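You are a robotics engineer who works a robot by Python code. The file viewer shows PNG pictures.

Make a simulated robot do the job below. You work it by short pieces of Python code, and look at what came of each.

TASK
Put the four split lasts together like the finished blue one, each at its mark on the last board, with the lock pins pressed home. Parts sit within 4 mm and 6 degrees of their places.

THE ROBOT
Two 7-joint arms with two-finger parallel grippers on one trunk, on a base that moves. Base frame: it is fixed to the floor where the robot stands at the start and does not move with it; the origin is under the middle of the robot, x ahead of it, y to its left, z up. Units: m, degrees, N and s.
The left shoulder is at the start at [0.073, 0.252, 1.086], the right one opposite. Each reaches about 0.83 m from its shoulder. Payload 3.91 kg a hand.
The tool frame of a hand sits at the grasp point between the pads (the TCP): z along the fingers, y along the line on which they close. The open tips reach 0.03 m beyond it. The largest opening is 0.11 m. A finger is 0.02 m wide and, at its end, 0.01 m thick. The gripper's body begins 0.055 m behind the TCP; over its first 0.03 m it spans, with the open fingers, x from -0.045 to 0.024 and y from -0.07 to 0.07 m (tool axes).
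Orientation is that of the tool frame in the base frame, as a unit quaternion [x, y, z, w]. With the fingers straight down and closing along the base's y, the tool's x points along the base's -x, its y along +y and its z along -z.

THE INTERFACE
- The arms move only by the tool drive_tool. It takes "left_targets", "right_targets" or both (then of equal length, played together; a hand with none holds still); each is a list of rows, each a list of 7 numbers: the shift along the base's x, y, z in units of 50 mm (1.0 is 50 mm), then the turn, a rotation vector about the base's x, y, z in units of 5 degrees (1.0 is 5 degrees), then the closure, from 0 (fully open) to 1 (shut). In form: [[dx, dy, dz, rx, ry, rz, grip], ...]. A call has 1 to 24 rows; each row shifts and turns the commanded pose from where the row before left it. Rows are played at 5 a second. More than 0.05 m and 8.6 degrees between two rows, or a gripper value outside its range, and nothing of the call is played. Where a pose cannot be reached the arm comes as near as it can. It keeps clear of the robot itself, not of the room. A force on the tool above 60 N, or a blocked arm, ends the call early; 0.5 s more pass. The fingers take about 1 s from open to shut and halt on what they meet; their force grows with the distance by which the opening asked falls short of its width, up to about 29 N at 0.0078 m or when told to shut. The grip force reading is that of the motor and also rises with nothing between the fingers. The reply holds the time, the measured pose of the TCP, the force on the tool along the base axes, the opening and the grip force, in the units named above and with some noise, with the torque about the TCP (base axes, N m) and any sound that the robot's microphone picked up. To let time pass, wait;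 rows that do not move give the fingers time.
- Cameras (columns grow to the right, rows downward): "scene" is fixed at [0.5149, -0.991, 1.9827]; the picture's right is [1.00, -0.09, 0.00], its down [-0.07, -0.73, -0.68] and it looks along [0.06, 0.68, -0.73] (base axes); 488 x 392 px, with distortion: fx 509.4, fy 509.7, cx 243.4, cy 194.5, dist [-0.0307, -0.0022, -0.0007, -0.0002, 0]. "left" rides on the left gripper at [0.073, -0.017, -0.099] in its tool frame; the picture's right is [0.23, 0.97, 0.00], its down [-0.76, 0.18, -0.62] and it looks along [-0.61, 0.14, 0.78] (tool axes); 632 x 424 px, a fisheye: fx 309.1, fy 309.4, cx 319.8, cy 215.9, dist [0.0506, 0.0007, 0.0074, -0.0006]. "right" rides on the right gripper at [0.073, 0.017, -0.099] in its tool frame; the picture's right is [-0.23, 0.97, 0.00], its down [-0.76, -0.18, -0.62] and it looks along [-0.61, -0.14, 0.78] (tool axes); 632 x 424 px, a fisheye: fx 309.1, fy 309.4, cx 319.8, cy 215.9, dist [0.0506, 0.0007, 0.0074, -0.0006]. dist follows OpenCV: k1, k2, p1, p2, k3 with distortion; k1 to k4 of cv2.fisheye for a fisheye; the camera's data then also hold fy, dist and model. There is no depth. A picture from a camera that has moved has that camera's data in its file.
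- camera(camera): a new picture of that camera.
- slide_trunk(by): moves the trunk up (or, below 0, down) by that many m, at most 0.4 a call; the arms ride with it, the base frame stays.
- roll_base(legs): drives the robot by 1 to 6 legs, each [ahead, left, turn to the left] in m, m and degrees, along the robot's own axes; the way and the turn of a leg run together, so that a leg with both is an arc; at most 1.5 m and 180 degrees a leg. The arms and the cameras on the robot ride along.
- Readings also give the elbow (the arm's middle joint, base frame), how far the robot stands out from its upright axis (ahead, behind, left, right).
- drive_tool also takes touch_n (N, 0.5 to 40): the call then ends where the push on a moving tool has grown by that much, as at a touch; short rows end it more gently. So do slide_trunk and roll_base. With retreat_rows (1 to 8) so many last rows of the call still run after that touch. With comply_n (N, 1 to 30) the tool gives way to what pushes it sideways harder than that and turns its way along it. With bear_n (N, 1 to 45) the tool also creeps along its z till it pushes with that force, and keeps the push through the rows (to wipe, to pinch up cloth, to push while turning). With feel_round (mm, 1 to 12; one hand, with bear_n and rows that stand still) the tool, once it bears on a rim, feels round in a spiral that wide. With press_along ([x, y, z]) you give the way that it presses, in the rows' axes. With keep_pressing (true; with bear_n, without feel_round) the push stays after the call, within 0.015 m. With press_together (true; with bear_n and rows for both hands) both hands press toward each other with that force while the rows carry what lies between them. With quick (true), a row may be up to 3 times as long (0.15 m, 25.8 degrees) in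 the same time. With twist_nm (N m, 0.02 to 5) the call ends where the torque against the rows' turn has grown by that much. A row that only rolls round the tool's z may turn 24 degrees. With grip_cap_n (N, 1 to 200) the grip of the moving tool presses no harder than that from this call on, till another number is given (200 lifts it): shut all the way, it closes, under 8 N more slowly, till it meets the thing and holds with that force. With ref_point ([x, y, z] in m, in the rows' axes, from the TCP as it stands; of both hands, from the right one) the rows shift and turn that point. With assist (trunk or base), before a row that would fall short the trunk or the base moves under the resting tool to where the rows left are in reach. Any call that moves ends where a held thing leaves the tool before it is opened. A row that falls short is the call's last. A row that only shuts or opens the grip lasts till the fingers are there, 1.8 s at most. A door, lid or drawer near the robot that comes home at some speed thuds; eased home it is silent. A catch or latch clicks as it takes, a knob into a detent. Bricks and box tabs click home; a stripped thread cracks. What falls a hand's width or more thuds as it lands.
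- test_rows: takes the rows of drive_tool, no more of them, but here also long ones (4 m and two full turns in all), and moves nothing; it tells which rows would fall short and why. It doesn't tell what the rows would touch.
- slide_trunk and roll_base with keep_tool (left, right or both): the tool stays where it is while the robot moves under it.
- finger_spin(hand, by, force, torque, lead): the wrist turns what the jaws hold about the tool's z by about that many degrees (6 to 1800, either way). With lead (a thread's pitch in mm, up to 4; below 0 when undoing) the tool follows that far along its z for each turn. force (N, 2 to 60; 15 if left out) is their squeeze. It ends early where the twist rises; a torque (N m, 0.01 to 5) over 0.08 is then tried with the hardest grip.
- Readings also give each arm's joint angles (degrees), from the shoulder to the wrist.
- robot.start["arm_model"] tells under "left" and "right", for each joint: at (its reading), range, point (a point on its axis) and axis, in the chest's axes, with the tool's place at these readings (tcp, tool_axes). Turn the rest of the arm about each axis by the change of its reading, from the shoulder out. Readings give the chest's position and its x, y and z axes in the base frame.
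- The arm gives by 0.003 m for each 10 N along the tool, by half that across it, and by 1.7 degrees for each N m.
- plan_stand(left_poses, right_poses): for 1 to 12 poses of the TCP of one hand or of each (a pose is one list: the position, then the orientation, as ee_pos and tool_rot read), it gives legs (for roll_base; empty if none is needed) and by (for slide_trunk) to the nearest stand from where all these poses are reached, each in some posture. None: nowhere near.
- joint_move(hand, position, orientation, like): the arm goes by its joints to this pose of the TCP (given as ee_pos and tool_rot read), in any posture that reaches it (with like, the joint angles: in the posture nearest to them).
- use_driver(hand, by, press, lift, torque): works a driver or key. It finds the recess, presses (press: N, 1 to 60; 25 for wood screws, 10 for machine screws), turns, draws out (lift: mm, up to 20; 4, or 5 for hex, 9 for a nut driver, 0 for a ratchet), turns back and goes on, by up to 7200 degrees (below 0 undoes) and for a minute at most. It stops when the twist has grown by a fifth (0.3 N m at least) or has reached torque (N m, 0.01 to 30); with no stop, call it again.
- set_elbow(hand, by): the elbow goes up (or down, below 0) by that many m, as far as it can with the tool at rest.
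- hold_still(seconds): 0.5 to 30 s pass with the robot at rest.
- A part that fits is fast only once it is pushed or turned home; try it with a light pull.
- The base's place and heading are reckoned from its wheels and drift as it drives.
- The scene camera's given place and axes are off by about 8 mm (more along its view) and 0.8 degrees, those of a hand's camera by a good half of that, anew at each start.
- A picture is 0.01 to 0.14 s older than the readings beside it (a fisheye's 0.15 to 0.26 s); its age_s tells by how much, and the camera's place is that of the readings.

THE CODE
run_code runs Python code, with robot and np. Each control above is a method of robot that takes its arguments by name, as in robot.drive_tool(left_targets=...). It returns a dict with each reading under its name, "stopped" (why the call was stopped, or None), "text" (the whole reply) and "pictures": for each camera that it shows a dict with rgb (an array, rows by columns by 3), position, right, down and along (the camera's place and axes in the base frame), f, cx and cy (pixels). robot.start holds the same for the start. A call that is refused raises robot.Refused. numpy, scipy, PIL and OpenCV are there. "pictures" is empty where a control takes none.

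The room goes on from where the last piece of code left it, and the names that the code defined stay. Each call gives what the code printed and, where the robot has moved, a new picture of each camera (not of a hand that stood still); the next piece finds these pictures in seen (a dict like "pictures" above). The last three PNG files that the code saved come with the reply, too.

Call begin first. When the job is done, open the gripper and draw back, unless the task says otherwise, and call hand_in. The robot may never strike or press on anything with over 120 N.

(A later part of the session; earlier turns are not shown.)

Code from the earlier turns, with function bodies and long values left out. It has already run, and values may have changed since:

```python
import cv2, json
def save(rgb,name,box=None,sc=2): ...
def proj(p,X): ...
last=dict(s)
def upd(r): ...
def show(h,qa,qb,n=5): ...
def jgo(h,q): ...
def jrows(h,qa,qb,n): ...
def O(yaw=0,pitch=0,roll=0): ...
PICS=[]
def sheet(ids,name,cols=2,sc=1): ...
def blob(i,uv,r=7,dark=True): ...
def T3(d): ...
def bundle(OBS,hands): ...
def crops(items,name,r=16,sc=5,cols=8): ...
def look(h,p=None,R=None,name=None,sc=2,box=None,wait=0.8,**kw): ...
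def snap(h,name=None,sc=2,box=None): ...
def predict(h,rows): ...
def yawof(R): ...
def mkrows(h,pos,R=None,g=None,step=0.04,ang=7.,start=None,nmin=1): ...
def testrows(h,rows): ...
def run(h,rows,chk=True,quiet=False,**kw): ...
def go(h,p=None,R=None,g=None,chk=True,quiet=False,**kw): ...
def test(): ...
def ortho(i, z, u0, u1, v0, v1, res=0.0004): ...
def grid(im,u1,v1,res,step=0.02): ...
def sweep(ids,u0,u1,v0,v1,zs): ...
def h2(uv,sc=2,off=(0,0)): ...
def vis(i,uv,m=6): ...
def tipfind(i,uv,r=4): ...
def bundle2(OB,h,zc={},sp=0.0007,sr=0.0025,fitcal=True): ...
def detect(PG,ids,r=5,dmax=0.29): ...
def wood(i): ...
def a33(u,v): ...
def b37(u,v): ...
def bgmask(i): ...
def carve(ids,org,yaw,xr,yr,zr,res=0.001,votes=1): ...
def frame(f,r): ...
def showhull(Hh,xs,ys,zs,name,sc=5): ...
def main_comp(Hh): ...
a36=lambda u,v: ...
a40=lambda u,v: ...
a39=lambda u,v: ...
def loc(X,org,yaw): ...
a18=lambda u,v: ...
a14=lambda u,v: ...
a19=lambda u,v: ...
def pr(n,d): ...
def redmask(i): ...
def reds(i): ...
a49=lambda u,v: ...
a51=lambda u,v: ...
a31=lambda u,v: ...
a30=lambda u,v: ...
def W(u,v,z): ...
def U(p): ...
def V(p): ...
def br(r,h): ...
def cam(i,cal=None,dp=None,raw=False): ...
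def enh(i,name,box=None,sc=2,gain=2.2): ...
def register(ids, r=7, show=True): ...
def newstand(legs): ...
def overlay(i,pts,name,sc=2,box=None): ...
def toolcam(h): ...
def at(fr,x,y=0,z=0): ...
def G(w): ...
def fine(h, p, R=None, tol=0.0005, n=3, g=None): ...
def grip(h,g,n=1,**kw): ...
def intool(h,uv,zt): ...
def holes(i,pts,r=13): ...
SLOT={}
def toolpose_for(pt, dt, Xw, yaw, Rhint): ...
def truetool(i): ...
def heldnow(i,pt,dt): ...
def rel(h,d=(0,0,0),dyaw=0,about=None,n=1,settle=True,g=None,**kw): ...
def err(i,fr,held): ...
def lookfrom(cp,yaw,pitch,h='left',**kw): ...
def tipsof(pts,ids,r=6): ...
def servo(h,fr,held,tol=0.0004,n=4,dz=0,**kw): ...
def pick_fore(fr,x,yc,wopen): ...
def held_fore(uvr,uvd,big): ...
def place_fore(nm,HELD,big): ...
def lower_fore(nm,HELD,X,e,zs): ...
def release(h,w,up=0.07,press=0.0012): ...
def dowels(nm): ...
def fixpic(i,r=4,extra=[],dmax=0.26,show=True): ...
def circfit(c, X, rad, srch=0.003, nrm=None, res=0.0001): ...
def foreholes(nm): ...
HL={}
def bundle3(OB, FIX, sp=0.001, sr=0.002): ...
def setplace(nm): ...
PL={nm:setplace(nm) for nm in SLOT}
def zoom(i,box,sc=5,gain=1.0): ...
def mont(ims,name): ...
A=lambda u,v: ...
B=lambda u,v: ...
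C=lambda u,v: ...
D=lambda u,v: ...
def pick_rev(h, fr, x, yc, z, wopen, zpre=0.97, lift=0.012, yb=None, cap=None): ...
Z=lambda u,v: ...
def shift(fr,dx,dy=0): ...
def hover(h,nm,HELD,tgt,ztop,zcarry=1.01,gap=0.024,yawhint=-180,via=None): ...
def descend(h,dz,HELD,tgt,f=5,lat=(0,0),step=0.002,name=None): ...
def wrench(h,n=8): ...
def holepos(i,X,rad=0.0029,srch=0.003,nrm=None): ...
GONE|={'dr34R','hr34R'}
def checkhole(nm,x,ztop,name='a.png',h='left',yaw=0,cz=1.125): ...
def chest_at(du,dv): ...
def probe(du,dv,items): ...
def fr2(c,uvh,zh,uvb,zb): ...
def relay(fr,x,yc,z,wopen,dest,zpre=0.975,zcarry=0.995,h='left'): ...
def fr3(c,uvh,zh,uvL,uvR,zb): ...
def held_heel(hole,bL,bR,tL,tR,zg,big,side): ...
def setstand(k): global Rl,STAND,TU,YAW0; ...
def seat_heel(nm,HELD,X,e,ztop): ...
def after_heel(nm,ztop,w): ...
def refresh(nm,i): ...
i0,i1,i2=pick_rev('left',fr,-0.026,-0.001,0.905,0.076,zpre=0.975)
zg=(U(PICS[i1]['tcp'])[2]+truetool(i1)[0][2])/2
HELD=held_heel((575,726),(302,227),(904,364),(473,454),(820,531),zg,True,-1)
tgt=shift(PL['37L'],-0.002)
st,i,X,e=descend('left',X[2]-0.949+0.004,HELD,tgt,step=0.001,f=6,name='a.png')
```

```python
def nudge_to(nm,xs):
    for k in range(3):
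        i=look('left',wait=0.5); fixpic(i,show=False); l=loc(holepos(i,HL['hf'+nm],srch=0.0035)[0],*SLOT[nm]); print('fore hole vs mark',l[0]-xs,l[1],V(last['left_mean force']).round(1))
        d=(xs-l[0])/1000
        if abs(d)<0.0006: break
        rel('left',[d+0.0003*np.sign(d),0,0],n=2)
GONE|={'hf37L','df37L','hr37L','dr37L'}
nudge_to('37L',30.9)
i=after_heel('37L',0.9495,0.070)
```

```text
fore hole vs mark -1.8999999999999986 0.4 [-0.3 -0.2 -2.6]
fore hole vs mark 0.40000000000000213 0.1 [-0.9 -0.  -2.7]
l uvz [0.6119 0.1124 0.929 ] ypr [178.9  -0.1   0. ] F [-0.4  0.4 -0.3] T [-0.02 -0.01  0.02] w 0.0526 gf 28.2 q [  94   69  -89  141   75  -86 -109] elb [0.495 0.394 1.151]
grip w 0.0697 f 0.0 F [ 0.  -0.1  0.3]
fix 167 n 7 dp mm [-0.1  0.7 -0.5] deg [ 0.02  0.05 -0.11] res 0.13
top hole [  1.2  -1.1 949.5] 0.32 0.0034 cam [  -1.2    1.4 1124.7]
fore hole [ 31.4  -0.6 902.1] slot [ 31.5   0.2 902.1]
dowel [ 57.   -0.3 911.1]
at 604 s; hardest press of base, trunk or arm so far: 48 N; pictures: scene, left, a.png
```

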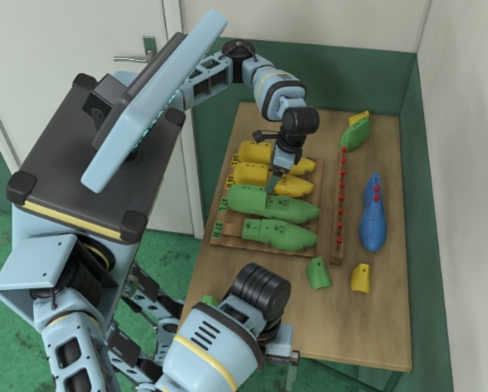

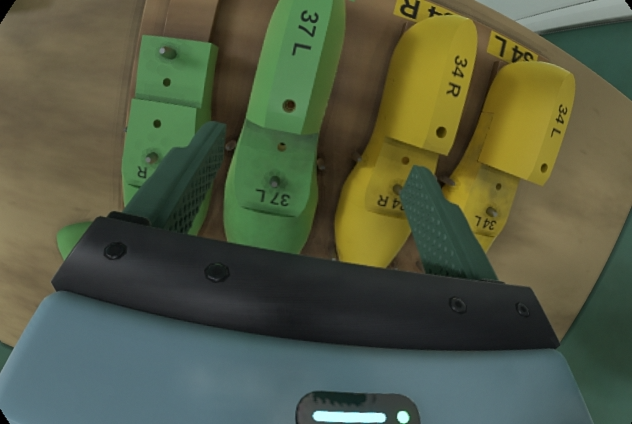

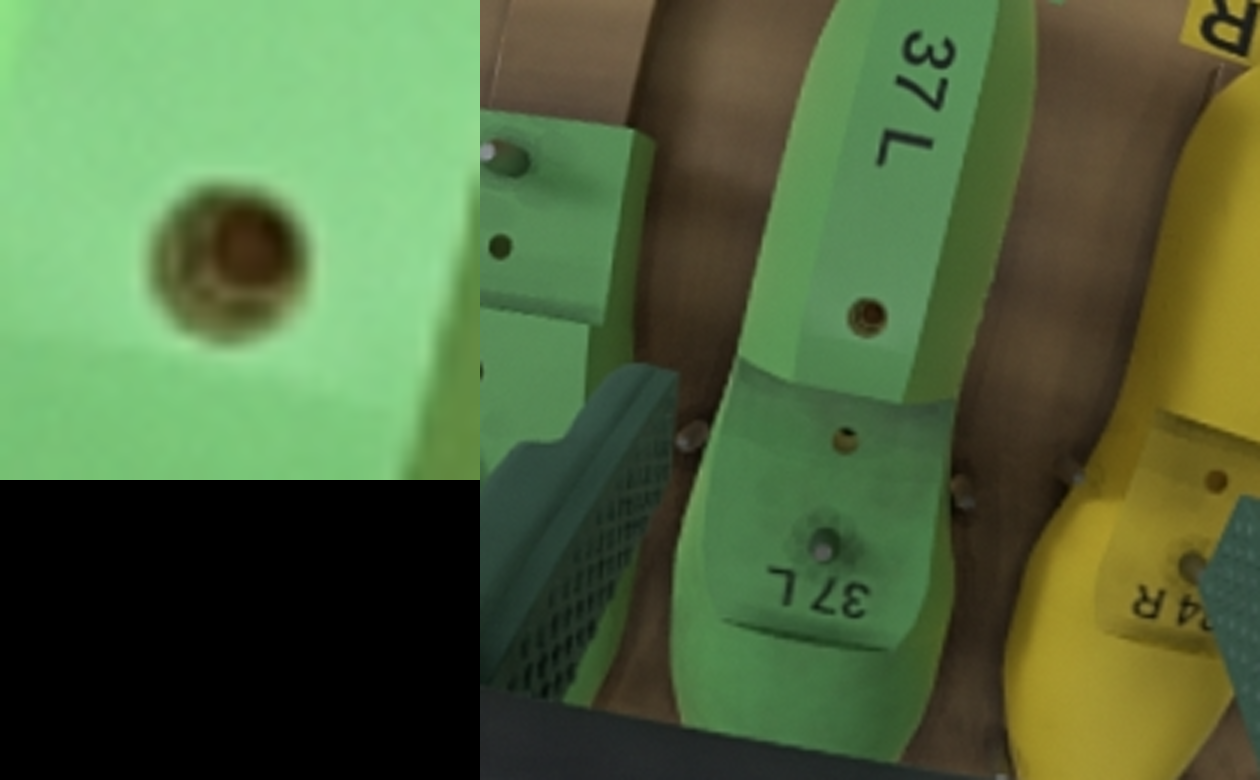

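```python
PL['37L']=shift(PL['37L'],0.0008,-0.0005)
go('left',(0.80,-0.02,1.05),O(0,0),g=G(0.07),quiet=True)
ia=look('left',(0.905,-0.085,0.985),O(-90,0)); br(last,'left')
ib=look('left',(0.91,-0.09,0.975),O(0,0))
ic=look('left',(0.925,-0.08,0.965),O(90,0)); br(last,'left')
def zat(i,X,r=50,sc=6,gain=1.2):
    uv=proj(cam(i),X)[0]; x0=int(np.clip(uv[0]-r,0,632-2*r)); y0=int(np.clip(uv[1]-r,0,424-2*r)); print(i,'box',x0,y0); return zoom(i,(x0,y0,x0+2*r,y0+2*r),sc,gain)
Xc=np.array([0.93,-0.085,0.87])
mont([zat(ia,Xc),zat(ib,Xc)],'a.png'); mont([zat(ic,Xc,60)],'b.png')
```

```text
l uvz [ 0.9038 -0.0863  0.9851] ypr [-90.1  -0.1   0.1] F [-0.7 -0.2  0.3] T [-0.01  0.01  0.03] w 0.0695 gf 0.0 q [108  11 -88  61  87 -90 -40] elb [0.683 0.132 1.178]
l uvz [ 0.926  -0.08    0.9625] ypr [89.9  0.   0.2] F [-0.   0.9 -0.3] T [-0.02  0.01 -0.02] w 0.0695 gf 0.0 q [106   8 -87  52  84 -89 134] elb [0.685 0.108 1.161]
168 box 299 62
169 box 267 83
170 box 255 45
at 617 s; hardest press of base, trunk or arm so far: 48 N; pictures: scene, left, a.png, b.png
```

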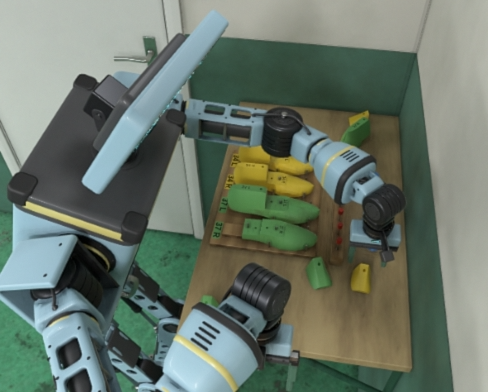

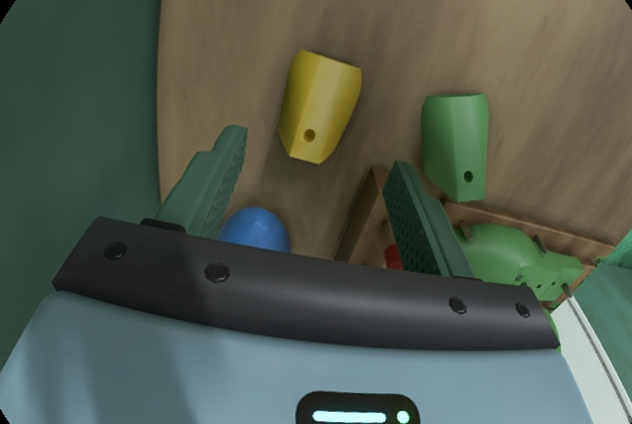

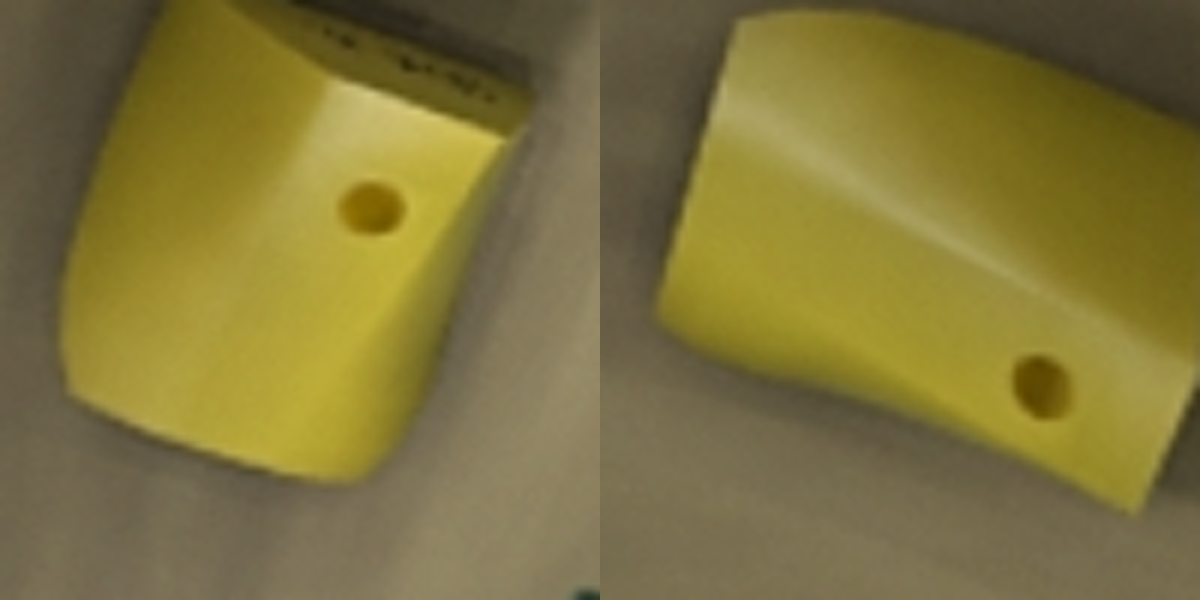

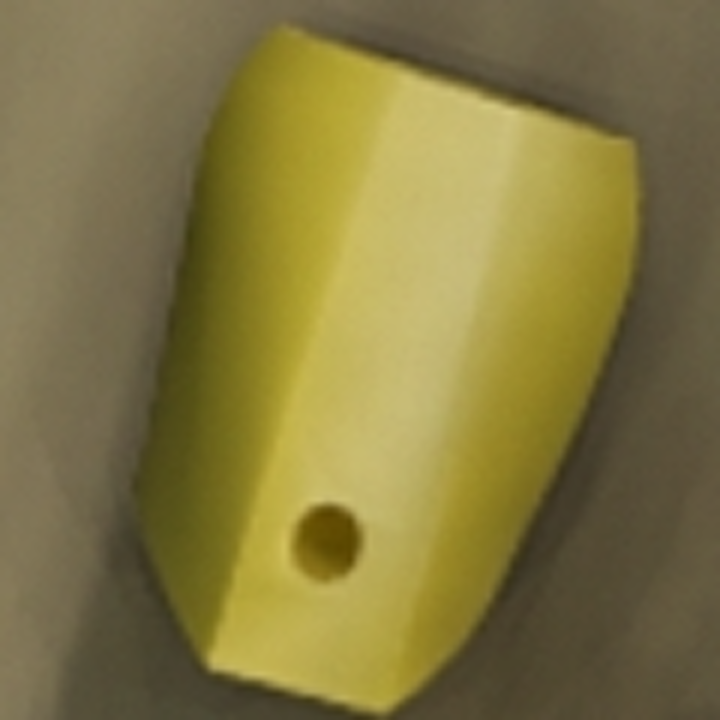

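```python
mont([np.rot90(zat(30,np.array([0.93,-0.06,0.87]),30,8,1.8),-1),zat(168,np.array([0.93,-0.06,0.87]),50,5),zat(169,np.array([0.93,-0.06,0.87]),50,5)],'a.png')
A=lambda u,v:h2((u,v),6,(299,62)); B=lambda u,v:h2((u-600,v),6,(267,83)); C=lambda u,v:h2((u,v),6,(255,45))
CO={'hole':{168:A(371,208),169:B(1042,387),170:C(327,542)},'tL':{168:A(506,141),169:B(1137,517),170:C(209,669)},'tR':{168:A(333,75),169:B(1200,368),170:C(388,714)},
    'fL':{168:A(352,486),169:B(656,318),170:C(283,26)},'fR':{168:A(70,393),169:B(738,20),170:C(634,143)},'bL':{168:A(536,93),170:C(136,505)}}
CP=bundle3(CO,{},sp=0.0007)
d=CP['fL']-CP['fR']; yw=np.degrees(np.arctan2(-d[0],d[1])); d=CP['tL']-CP['tR']; print(yw,np.degrees(np.arctan2(-d[0],d[1])),CP['hole'])
for k,X in CP.items(): print(k,loc(X,CP['hole'][:2],yw),np.abs(T3(CO[k])[1]).max())
```

```text
30 box 56 54
168 box 309 30
169 box 300 91
median px 0.08376720759668643
-94.90852696450537 -94.59435887451315 [ 0.9311 -0.0685  0.8819]
hole [ -0.    0.  881.9] 0.2
tL [-14.3   8.6 890.5] 0.3
tR [-14.2 -11.3 889.5] 0.4
fL [ 45.8  20.3 850.2] 0.5
fR [ 45.8 -21.7 849. ] 0.1
bL [-14.9  20.7 852.6] 0.0
at 617 s; hardest press of base, trunk or arm so far: 48 N; pictures: a.png
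```

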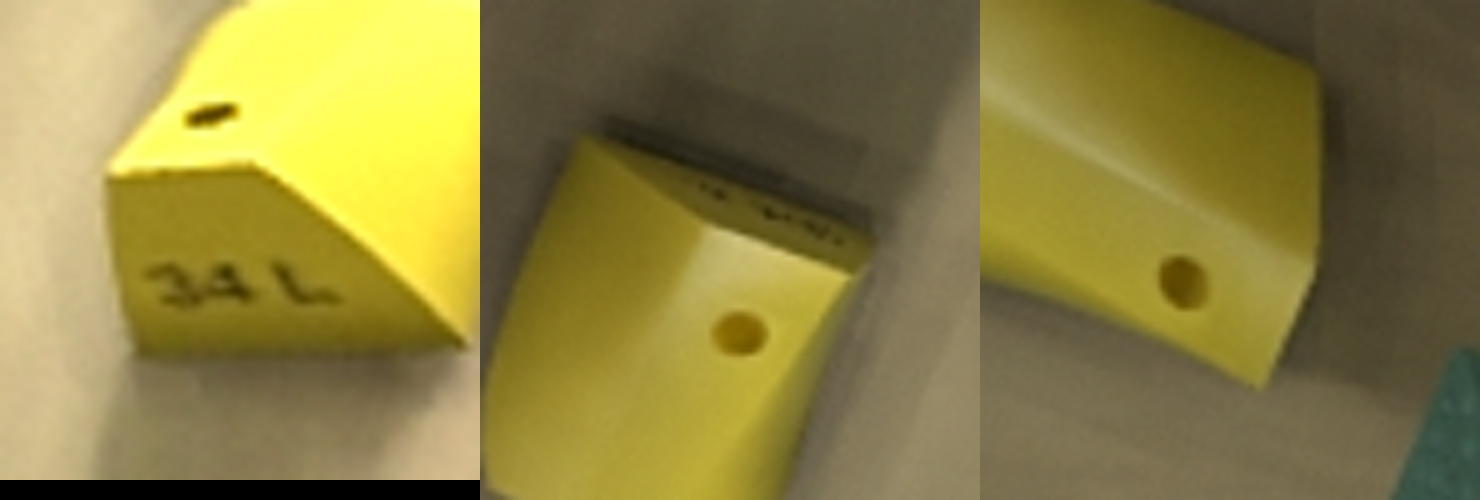

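```python
fr=(CP['hole'][:2],-94.8)
i0,i1,i2=pick_rev('left',fr,0.005,-0.0025,0.8835,0.070,zpre=0.945)
save(PICS[i2]['rgb'],'b.png',(220,20,450,260),5)
```

```text
grip w 0.0454 f 28.1 F [-1.   0.5  3.2]
l uvz [ 0.927  -0.0746  0.8855] ypr [85.2 -0.2 -0.1] F [0.3 0.6 2.5] T [ 0.03  0.02 -0.05] w 0.0454 gf 27.6 q [ 99   6 -90  46  82 -82 126] elb [0.677 0.101 1.125]
[-0.12, 0.05, -0.11] 0.0447
at 626 s; hardest press of base, trunk or arm so far: 48 N; pictures: scene, left, a.png, b.png
```

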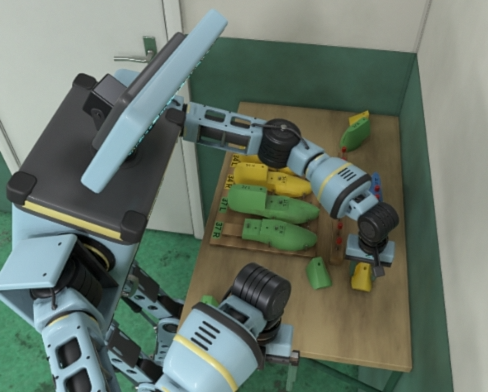

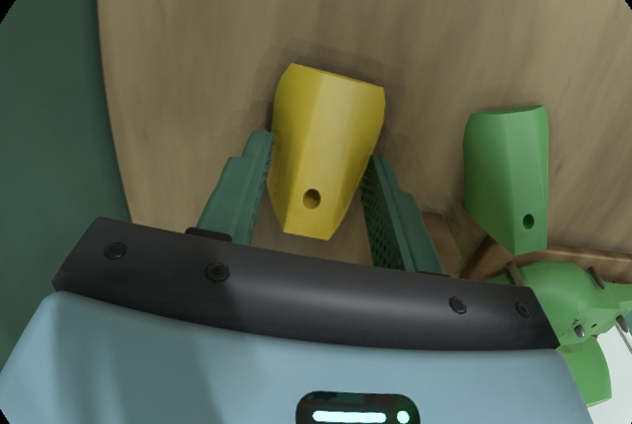

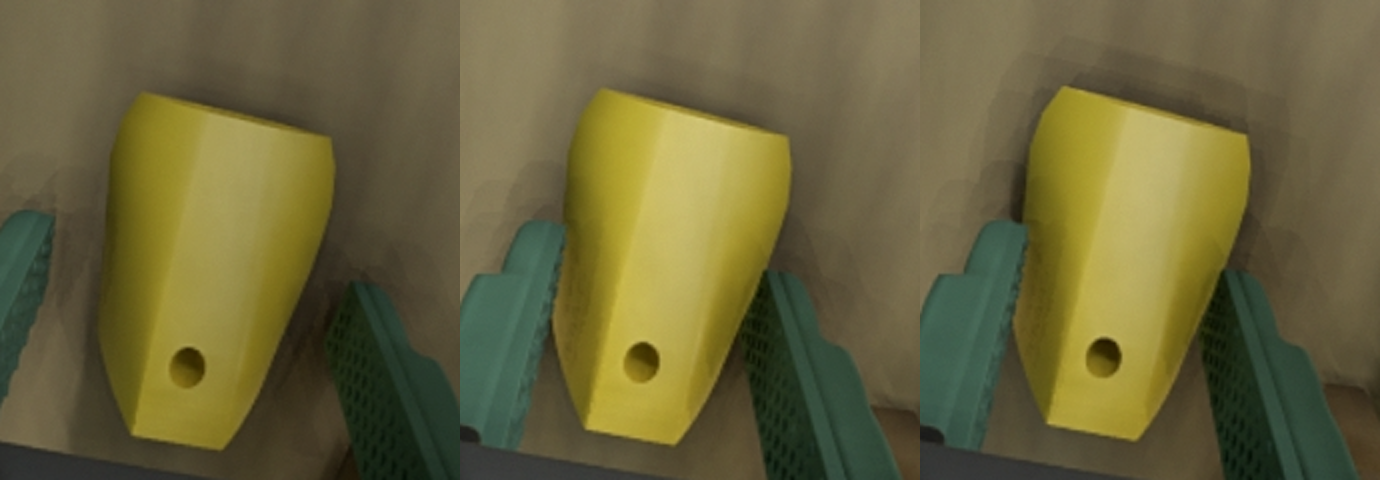

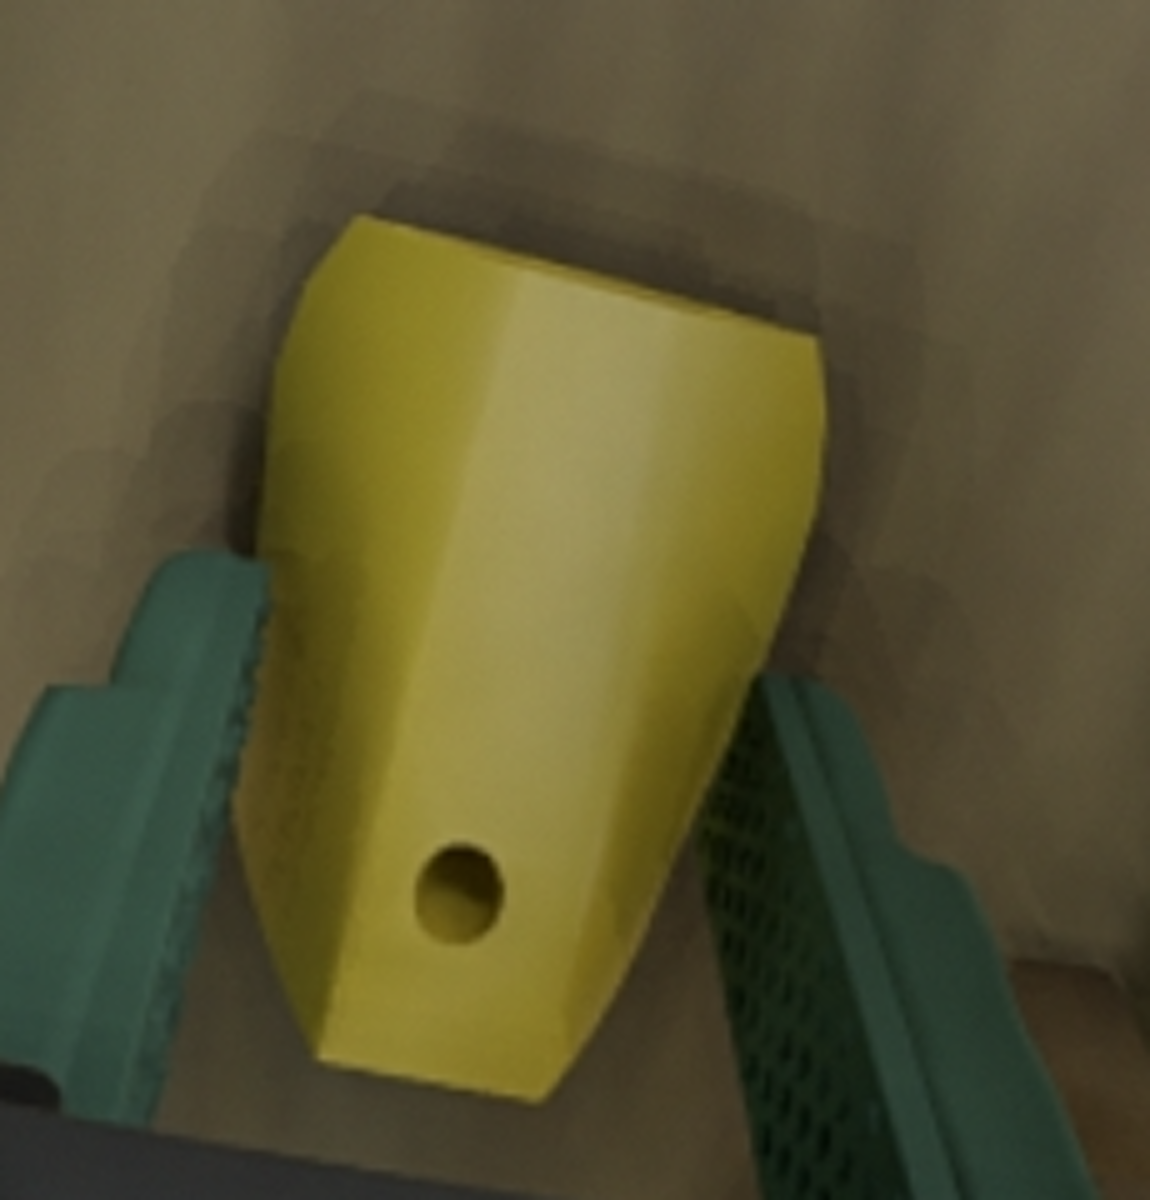

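```python
import inspect
r=robot.hold_still(seconds=1.0)
print(r['text'])
print(len(PICS))
```

```text
time_s: 627.4
left_ee_pos: [0.8797, -0.2998, 0.8962]
left_tool_rot: [-0.58, 0.814, 0.0, 0.002]
left_contact_force: [-0.6, 0.4, -0.8]
left_mean force: [0.09, 0.23, -0.4]
left_torque: [0.0, -0.02, 0.02]
left_gripper_width: 0.0447
left_gripper_force: 25.1
left_joint angles: [99.9, 6.9, -89.0, 47.8, 82.0, -82.6, 126.8]
left_elbow: [0.6836, -0.0645, 1.1298]
right_ee_pos: [0.5657, -0.6319, 1.12]
right_tool_rot: [0.786, 0.605, -0.101, 0.081]
right_contact_force: [0.4, 0.2, -0.3]
right_mean force: [0.25, 0.09, 0.13]
right_torque: [-0.02, 0.0, -0.03]
right_gripper_width: 0.1102
right_gripper_force: 0.0
right_joint angles: [129.9, 58.9, -92.0, 120.1, -81.6, 110.4, -29.4]
right_elbow: [0.3509, -0.7895, 1.2575]
trunk travel left (down, up): [-0.449, 0.065]
robot x, y, heading: [0.2529, -0.2238, -14.4]
stands out: [0.682, 0.28, 0.331, 0.587]
chest position: [0.2809, -0.2318, 1.1996]
chest axes: [[0.9057, -0.2342, -0.3533], [0.2503, 0.9682, 0.0], [0.342, -0.0884, 0.9355]]
hardest press of base, trunk or arm so far: 48 N
stops so far: 1
174
at 627 s; hardest press of base, trunk or arm so far: 48 N; pictures: scene
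```

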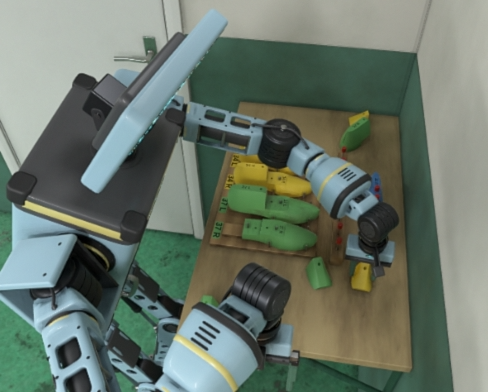

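```python
i=look('left',name='a.png')
print(i)
```

```text
174
at 628 s; hardest press of base, trunk or arm so far: 48 N; pictures: scene, a.png
```

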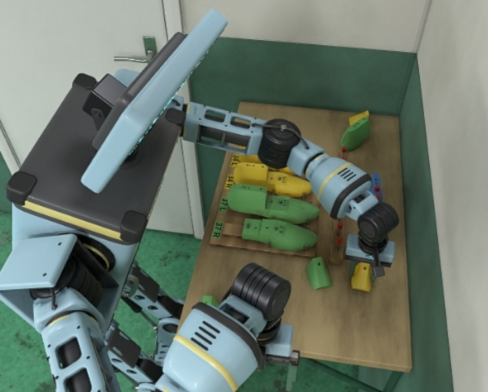

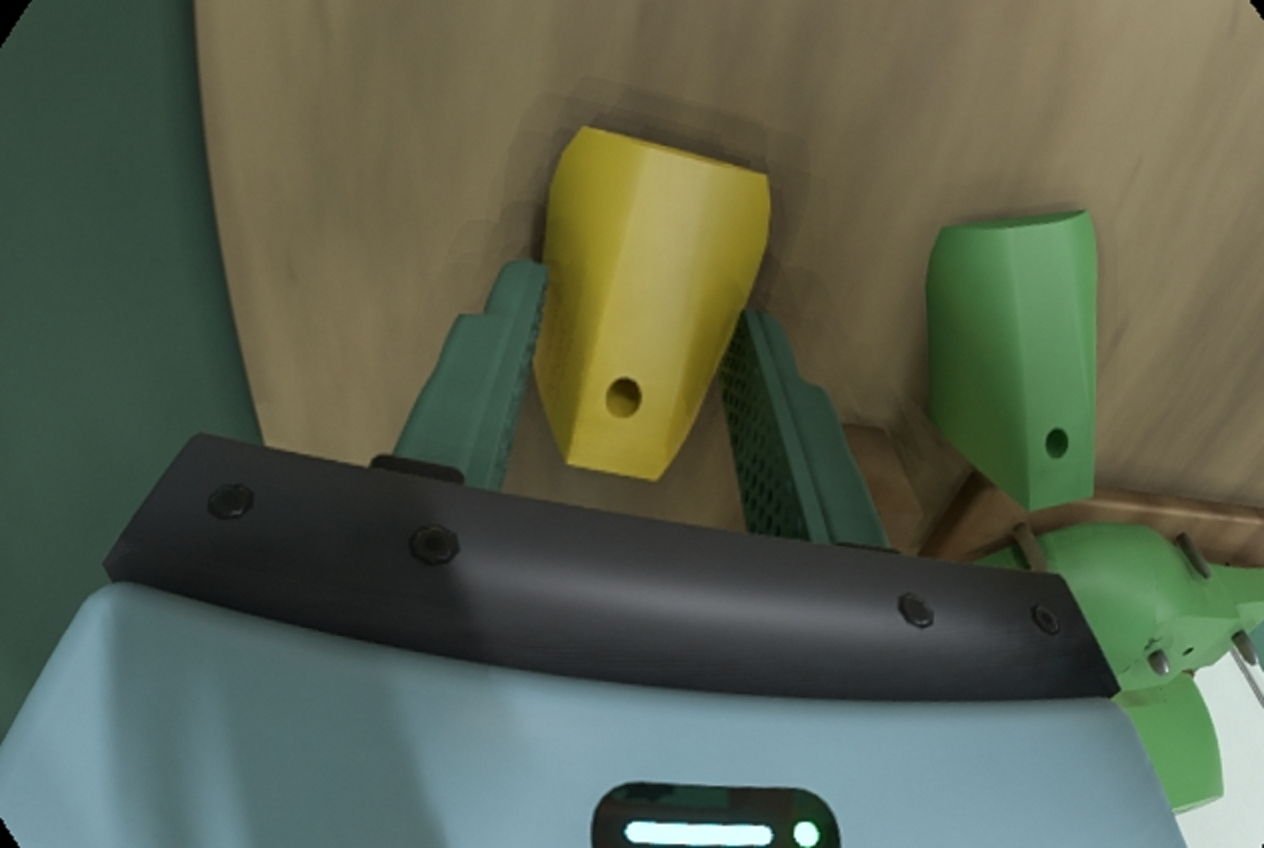

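```python
mont([zoom(k,(240,40,410,260),3) for k in (172,173,174)],'a.png')
for k in (171,172,173,174): print(k,U(PICS[k]['tcp']) if 'tcp' in PICS[k] else list(PICS[k].keys()))
```

```text
171 [ 0.9261 -0.0739  0.8841]
172 [ 0.927  -0.0746  0.8855]
173 [ 0.9276 -0.0732  0.8957]
174 [ 0.9275 -0.0733  0.8957]
at 628 s; hardest press of base, trunk or arm so far: 48 N; pictures: a.png
```

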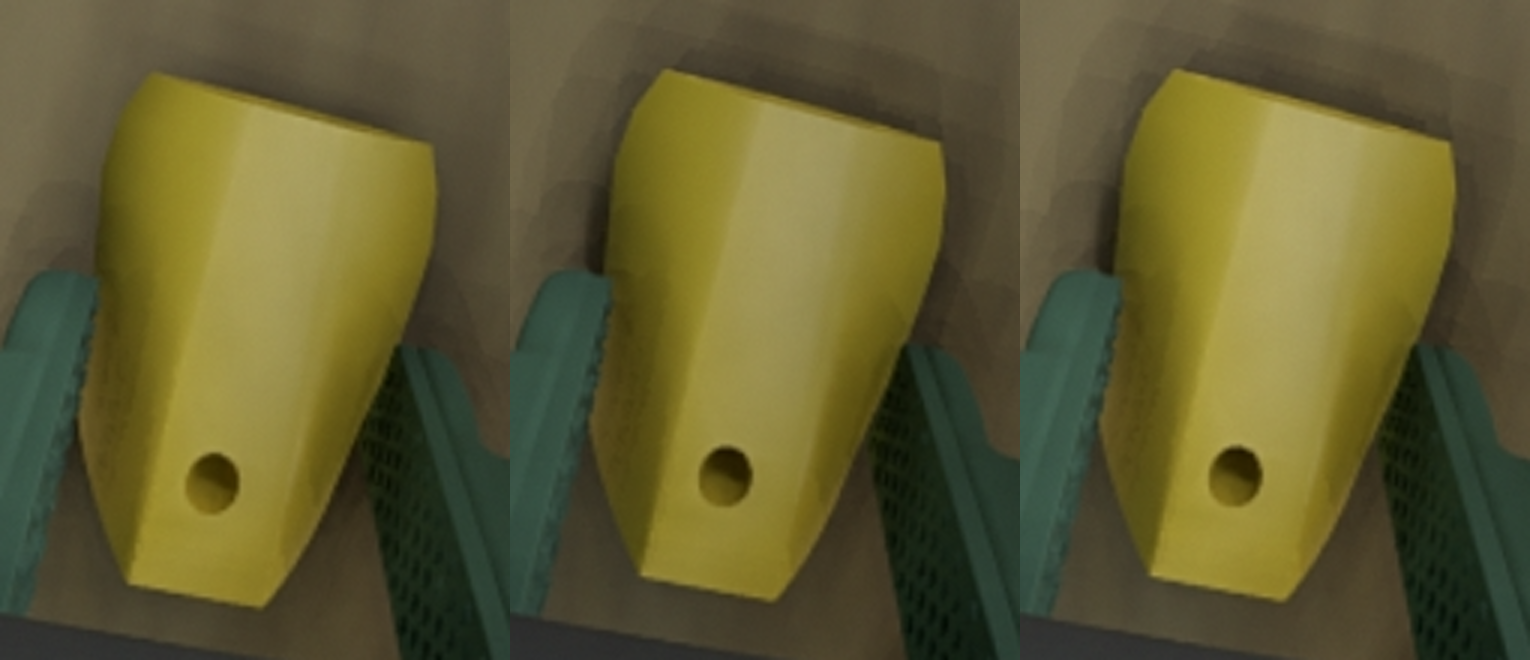

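```python
rel('left',[0,0,-0.006],n=2)
ks=[]
for k in range(3):
    i=look('left',wait=4); ks.append(i); print(last['left_gripper_width'],last['left_gripper_force'],last['left_mean force'])
mont([zoom(k,(240,40,410,260),3) for k in ks],'a.png')
def pshift(a,b,box):
    A=PICS[a]['rgb'][box[1]:box[3],box[0]:box[2]].mean(2).astype(np.float32); B=PICS[b]['rgb'][box[1]:box[3],box[0]:box[2]].mean(2).astype(np.float32)
    wm=np.eye(2,3,dtype=np.float32)
    cc,wm=cv2.findTransformECC(A,B,wm,cv2.MOTION_TRANSLATION,(cv2.TERM_CRITERIA_EPS|cv2.TERM_CRITERIA_COUNT,100,1e-6),None,3)
    return wm[:,2].round(2)
for k in [173,174]+ks: print(k,pshift(174,k,(296,182,328,214)),pshift(174,k,(275,55,395,100)))
```

```text
0.0445 24.8 [-0.02, -0.07, -0.41]
0.0445 25.0 [-0.09, 0.02, -0.55]
0.0445 24.9 [-0.04, -0.04, -0.36]
173 [-0.03  0.05] [-0.03 -0.  ]
174 [-0.  0.] [0. 0.]
175 [ 0.1  -0.03] [0.1  0.29]
176 [ 0.15 -0.04] [0.12 0.26]
177 [ 0.14 -0.12] [0.1  0.27]
at 641 s; hardest press of base, trunk or arm so far: 48 N; pictures: scene, left, a.png
```

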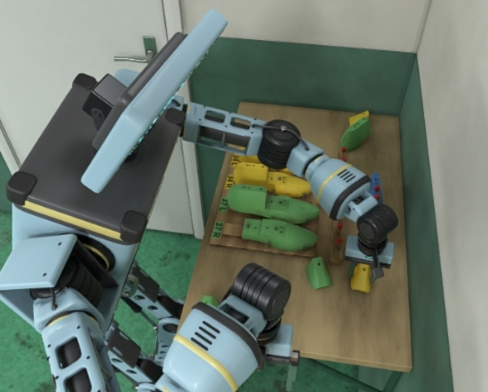

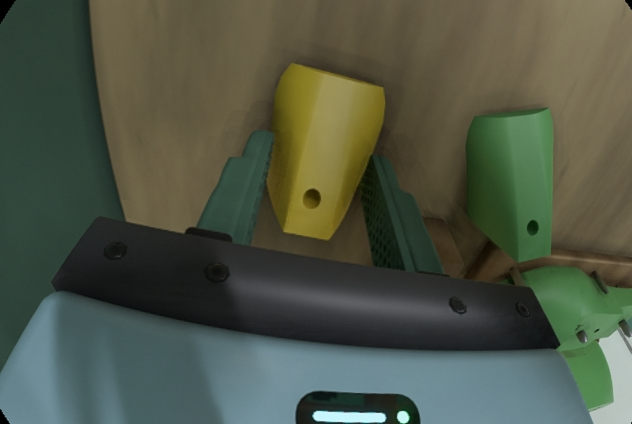

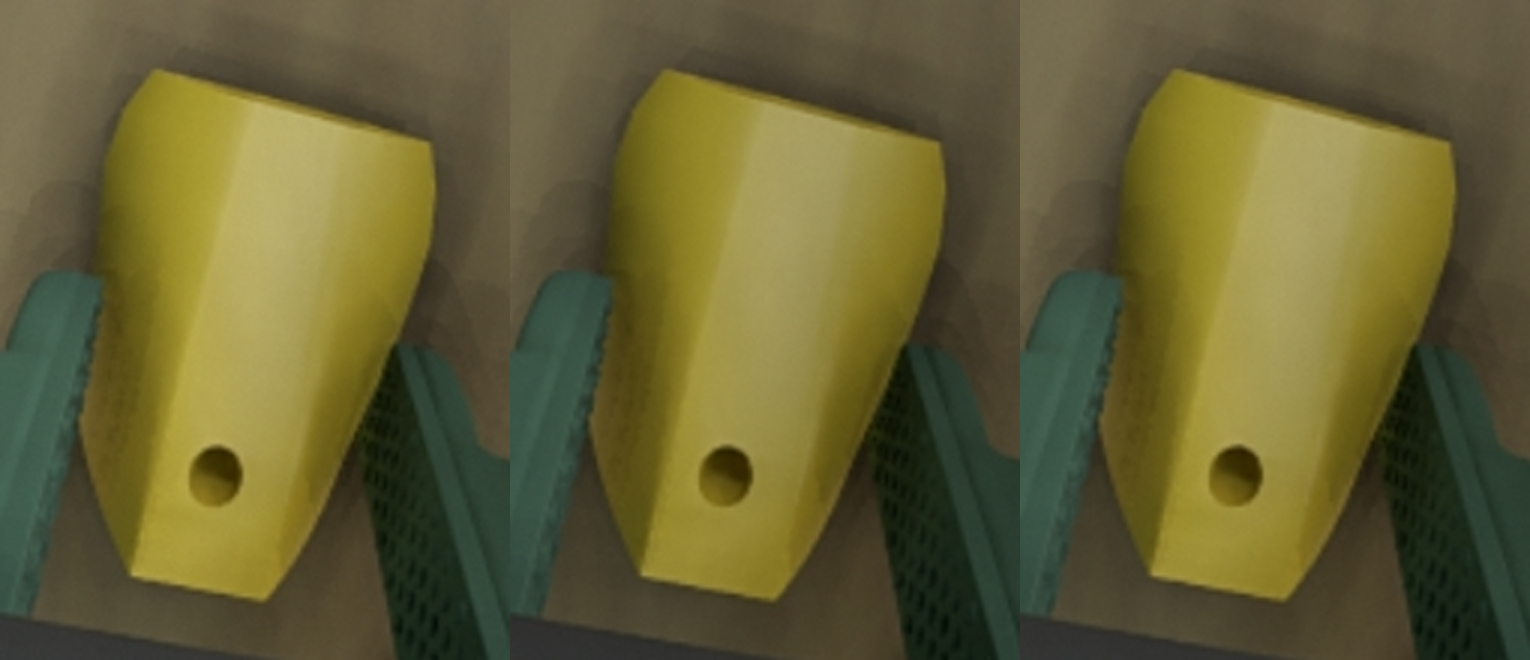

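```python
r=rel('left',[0,0,-0.008],n=8,touch_n=3); print(r['stopped'],U(last['left_ee_pos']),last['left_mean force'] if 'left_mean force' in last else None)
grip('left',G(0.060),2)
i=look('left',wait=0.5); fixpic(i); pt,Rt_=truetool(i); print('true',pt,U(last['left_ee_pos']))
p=U(last['left_ee_pos'])
r=rel('left',[0,0,-0.008],n=8,touch_n=3); print(r['stopped'],U(last['left_ee_pos']))
i=look('left',wait=0.5,name='a.png'); fixpic(i); pt,Rt_=truetool(i); print('true',pt,U(last['left_ee_pos']),last['left_mean force'])
```

```text
l uvz [ 0.927  -0.0749  0.8873] ypr [85.2 -0.2 -0.1] F [-0.1 -0.5 -0.3] T [-0.    0.04 -0.02] w 0.0445 gf 25.1 q [ 99   7 -89  47  82 -82 126] elb [0.677 0.101 1.125]
  >> stopped in row 6 (left hand): the force on the tool changed by as much as was asked; the commanded pose now lies on the row's line, as far along as the tool got
stopped in row 6 (left hand): the force on the tool changed by as much as was asked; the commanded pose now lies on the row's line, as far along as the tool got [ 0.927  -0.0749  0.8873] [-0.04, -0.04, -0.36]
grip w 0.0595 f 0.0 F [ 0.3 -0.1 -0.5]
fixpic: too few 0
true [ 0.9259 -0.0746  0.8853] [ 0.927  -0.0749  0.8873]
l uvz [ 0.9272 -0.0736  0.8793] ypr [85.2 -0.2 -0.1] F [0.4 0.4 0.1] T [ 0.   -0.01 -0.01] w 0.0595 gf 0.0 q [ 98   6 -89  46  81 -81 126] elb [0.678 0.1   1.118]
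  >> stopped in row 9 (left hand): the force on the tool changed by as much as was asked; the commanded pose now lies on the row's line, as far along as the tool got
stopped in row 9 (left hand): the force on the tool changed by as much as was asked; the commanded pose now lies on the row's line, as far along as the tool got [ 0.9272 -0.0736  0.8793]
fixpic: too few 0
true [ 0.9279 -0.0736  0.8799] [ 0.9272 -0.0737  0.8793] [0.06, -0.08, 0.14]
at 647 s; hardest press of base, trunk or arm so far: 48 N; pictures: scene, left, a.png
```

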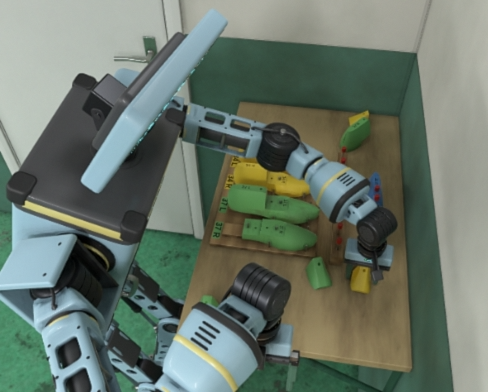

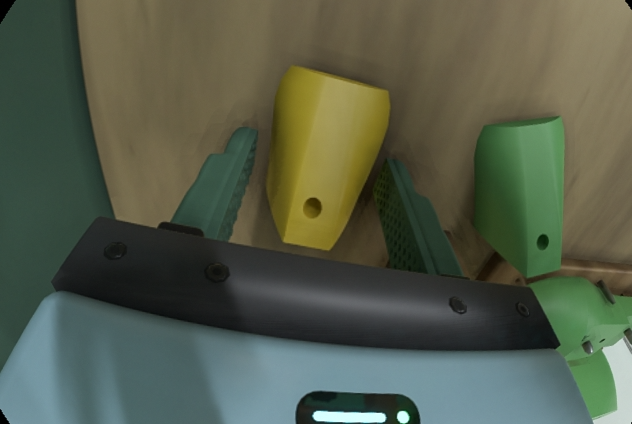

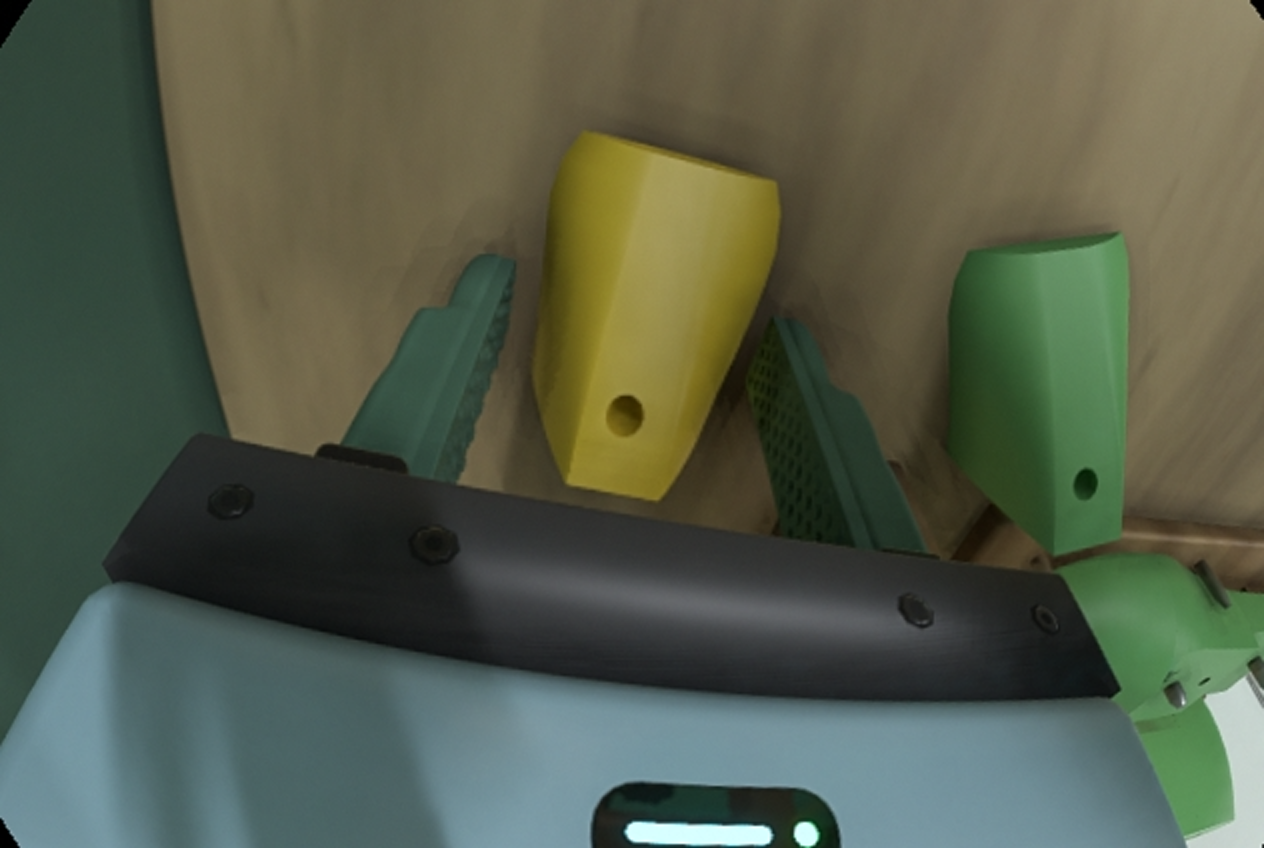

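```python
rel('left',[0,0,0.0025],n=2)
i0=look('left',wait=0.5); z0=U(last['left_ee_pos']); print(z0,truetool(i0)[0])
grip('left',1.0,2,grip_cap_n=12); i1=look('left',wait=0.8); br(last,'left'); print(last['left_mean force'],truetool(i1)[0])
rel('left',[0,0,0.012],n=4); i2=look('left',wait=1.0); br(last,'left'); print(last['left_mean force'],truetool(i2)[0])
for k in (i0,i1,i2): print(k,pshift(i0,k,(296,188,328,220)),pshift(i0,k,(275,55,395,100)))
save(PICS[i2]['rgb'],'a.png',(220,20,450,260),5)
```

```text
[ 0.9274 -0.0715  0.8819] [ 0.9264 -0.0729  0.8815]
grip w 0.0482 f 9.9 F [-0.6 -0.1  0.3]
l uvz [ 0.9273 -0.0716  0.8818] ypr [85.2 -0.2 -0.1] F [-0.9  0.4 -0.4] T [-0.02 -0.01 -0.01] w 0.0482 gf 10.3 q [ 98   7 -89  47  81 -82 126] elb [0.677 0.103 1.121]
[0.08, -0.19, -0.05] [ 0.9263 -0.073   0.8814]
l uvz [ 0.9273 -0.0735  0.8934] ypr [85.2 -0.2 -0.1] F [-0.8 -0.3 -1.1] T [-0.02 -0.    0.  ] w 0.0482 gf 10.3 q [ 99   7 -88  48  81 -83 127] elb [0.679 0.104 1.125]
[0.12, -0.15, -0.49] [ 0.9271 -0.0749  0.8924]
180 [-0. -0.] [-0. -0.]
181 [-1.39  0.12] [-1.47 -0.04]
182 [-1.41  0.07] [-2.73 -1.07]
at 652 s; hardest press of base, trunk or arm so far: 48 N; pictures: scene, left, a.png
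```

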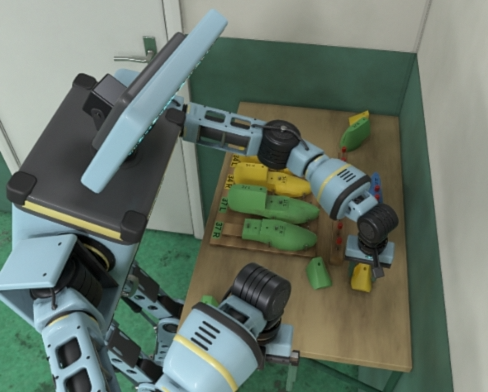

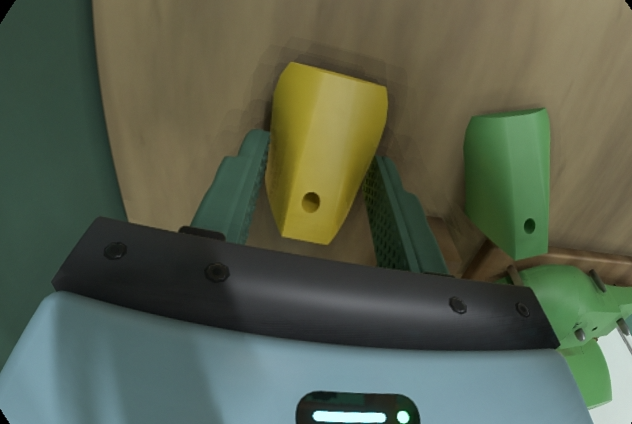

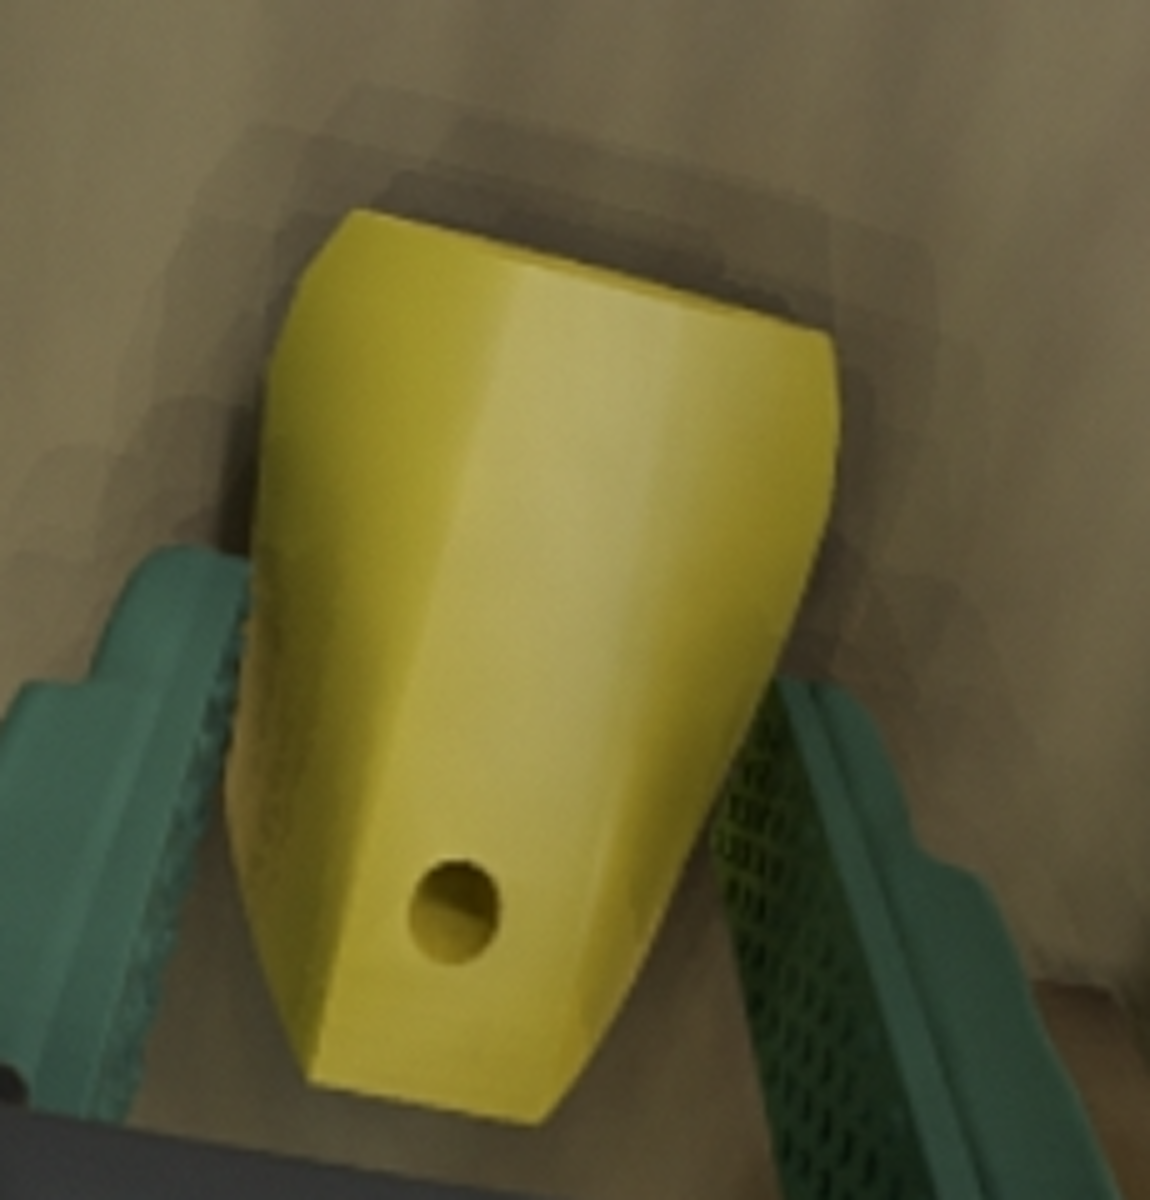

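```python
def held_cone(hole,fL,fR,tL,tR,zg,big,side):
    # image-left = part's left (camera on toe side looking back)
    k=1.102 if big else 1
    zh,zf,zt=0.850+0.032*k,0.850,0.850+0.040*k
    P={n:intool('left',Z(*uv),zg-z) for n,uv,z in (('hole',hole,zh),('fL',fL,zf),('fR',fR,zf),('tL',tL,zt),('tR',tR,zt))}
    d=P['fL']-P['fR']; a=np.arctan2(d[0],-d[1]); d2=P['tL']-P['tR']; a2=np.arctan2(d2[0],-d2[1])
    dt=np.array([np.cos(a),np.sin(a),0]); lf=np.array([np.sin(a),-np.cos(a),0])
    print('hole',(P['hole']*1000).round(1),'yaw',np.degrees(a).round(2),np.degrees(a2).round(2),'widths',(np.linalg.norm(d)*1000).round(1),(np.linalg.norm(d2)*1000).round(1))
    for n in P: q=P[n]-P['hole']; print(n,round(q@dt*1000,1),round(q@lf*1000,1))
    return P['hole'],dt
HELD=held_cone((455,912),(355,208),(831,335),(308,1081),(541,1125),0.8816,False,-1)
print(HELD,PL, {k:loc(v,*PL[k[2:]]) for k,v in HL.items() if k[2:] in PL},GONE)
```

```text
hole [-4.8 -1.8 -0.4] yaw 0.89 1.04 widths 42.8 20.2
hole 0.0 0.0
fL 46.9 20.8
fR 46.9 -22.0
tL -14.3 9.1
tR -14.3 -11.1
(array([-0.0048, -0.0018, -0.0004]), array([0.9999, 0.0156, 0.    ])) {'34L': (array([0.6294, 0.3042]), np.float64(-1.1777852858314335)), '34R': (array([0.6292, 0.2098]), np.float64(-0.5311797957159243)), '37L': (array([0.6363, 0.1155]), np.float64(-0.2968950127647159)), '37R': (array([0.6349, 0.0213]), np.float64(-1.0676069810667217))} {'hr34L': array([  1.2,  -0.2, 893.4]), 'hf34L': array([ 27.9,  -0. , 899. ]), 'hr34R': array([ -0.3,  -0. , 892.3]), 'hf34R': array([ 27.7,   0. , 898.7]), 'hr37L': array([ -0.9,   0.5, 895.2]), 'hf37L': array([ 30.6,  -0.1, 902.1]), 'hr37R': array([  0. ,   0.1, 896.3]), 'hf37R': array([ 30.6,  -0.3, 902.1]), 'th34R': array([  0.7,   0.3, 942. ]), 'th34L': array([ -0.7,   0.5, 942. ]), 'th37L':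 array([  0.4,  -0.6, 949.5])} {'dr37L', 'hr34R', 'dr34R', 'hr37L', 'dr34L', 'hr34L'}
at 652 s; hardest press of base, trunk or arm so far: 48 N; pictures: none, as the robot has not moved
```

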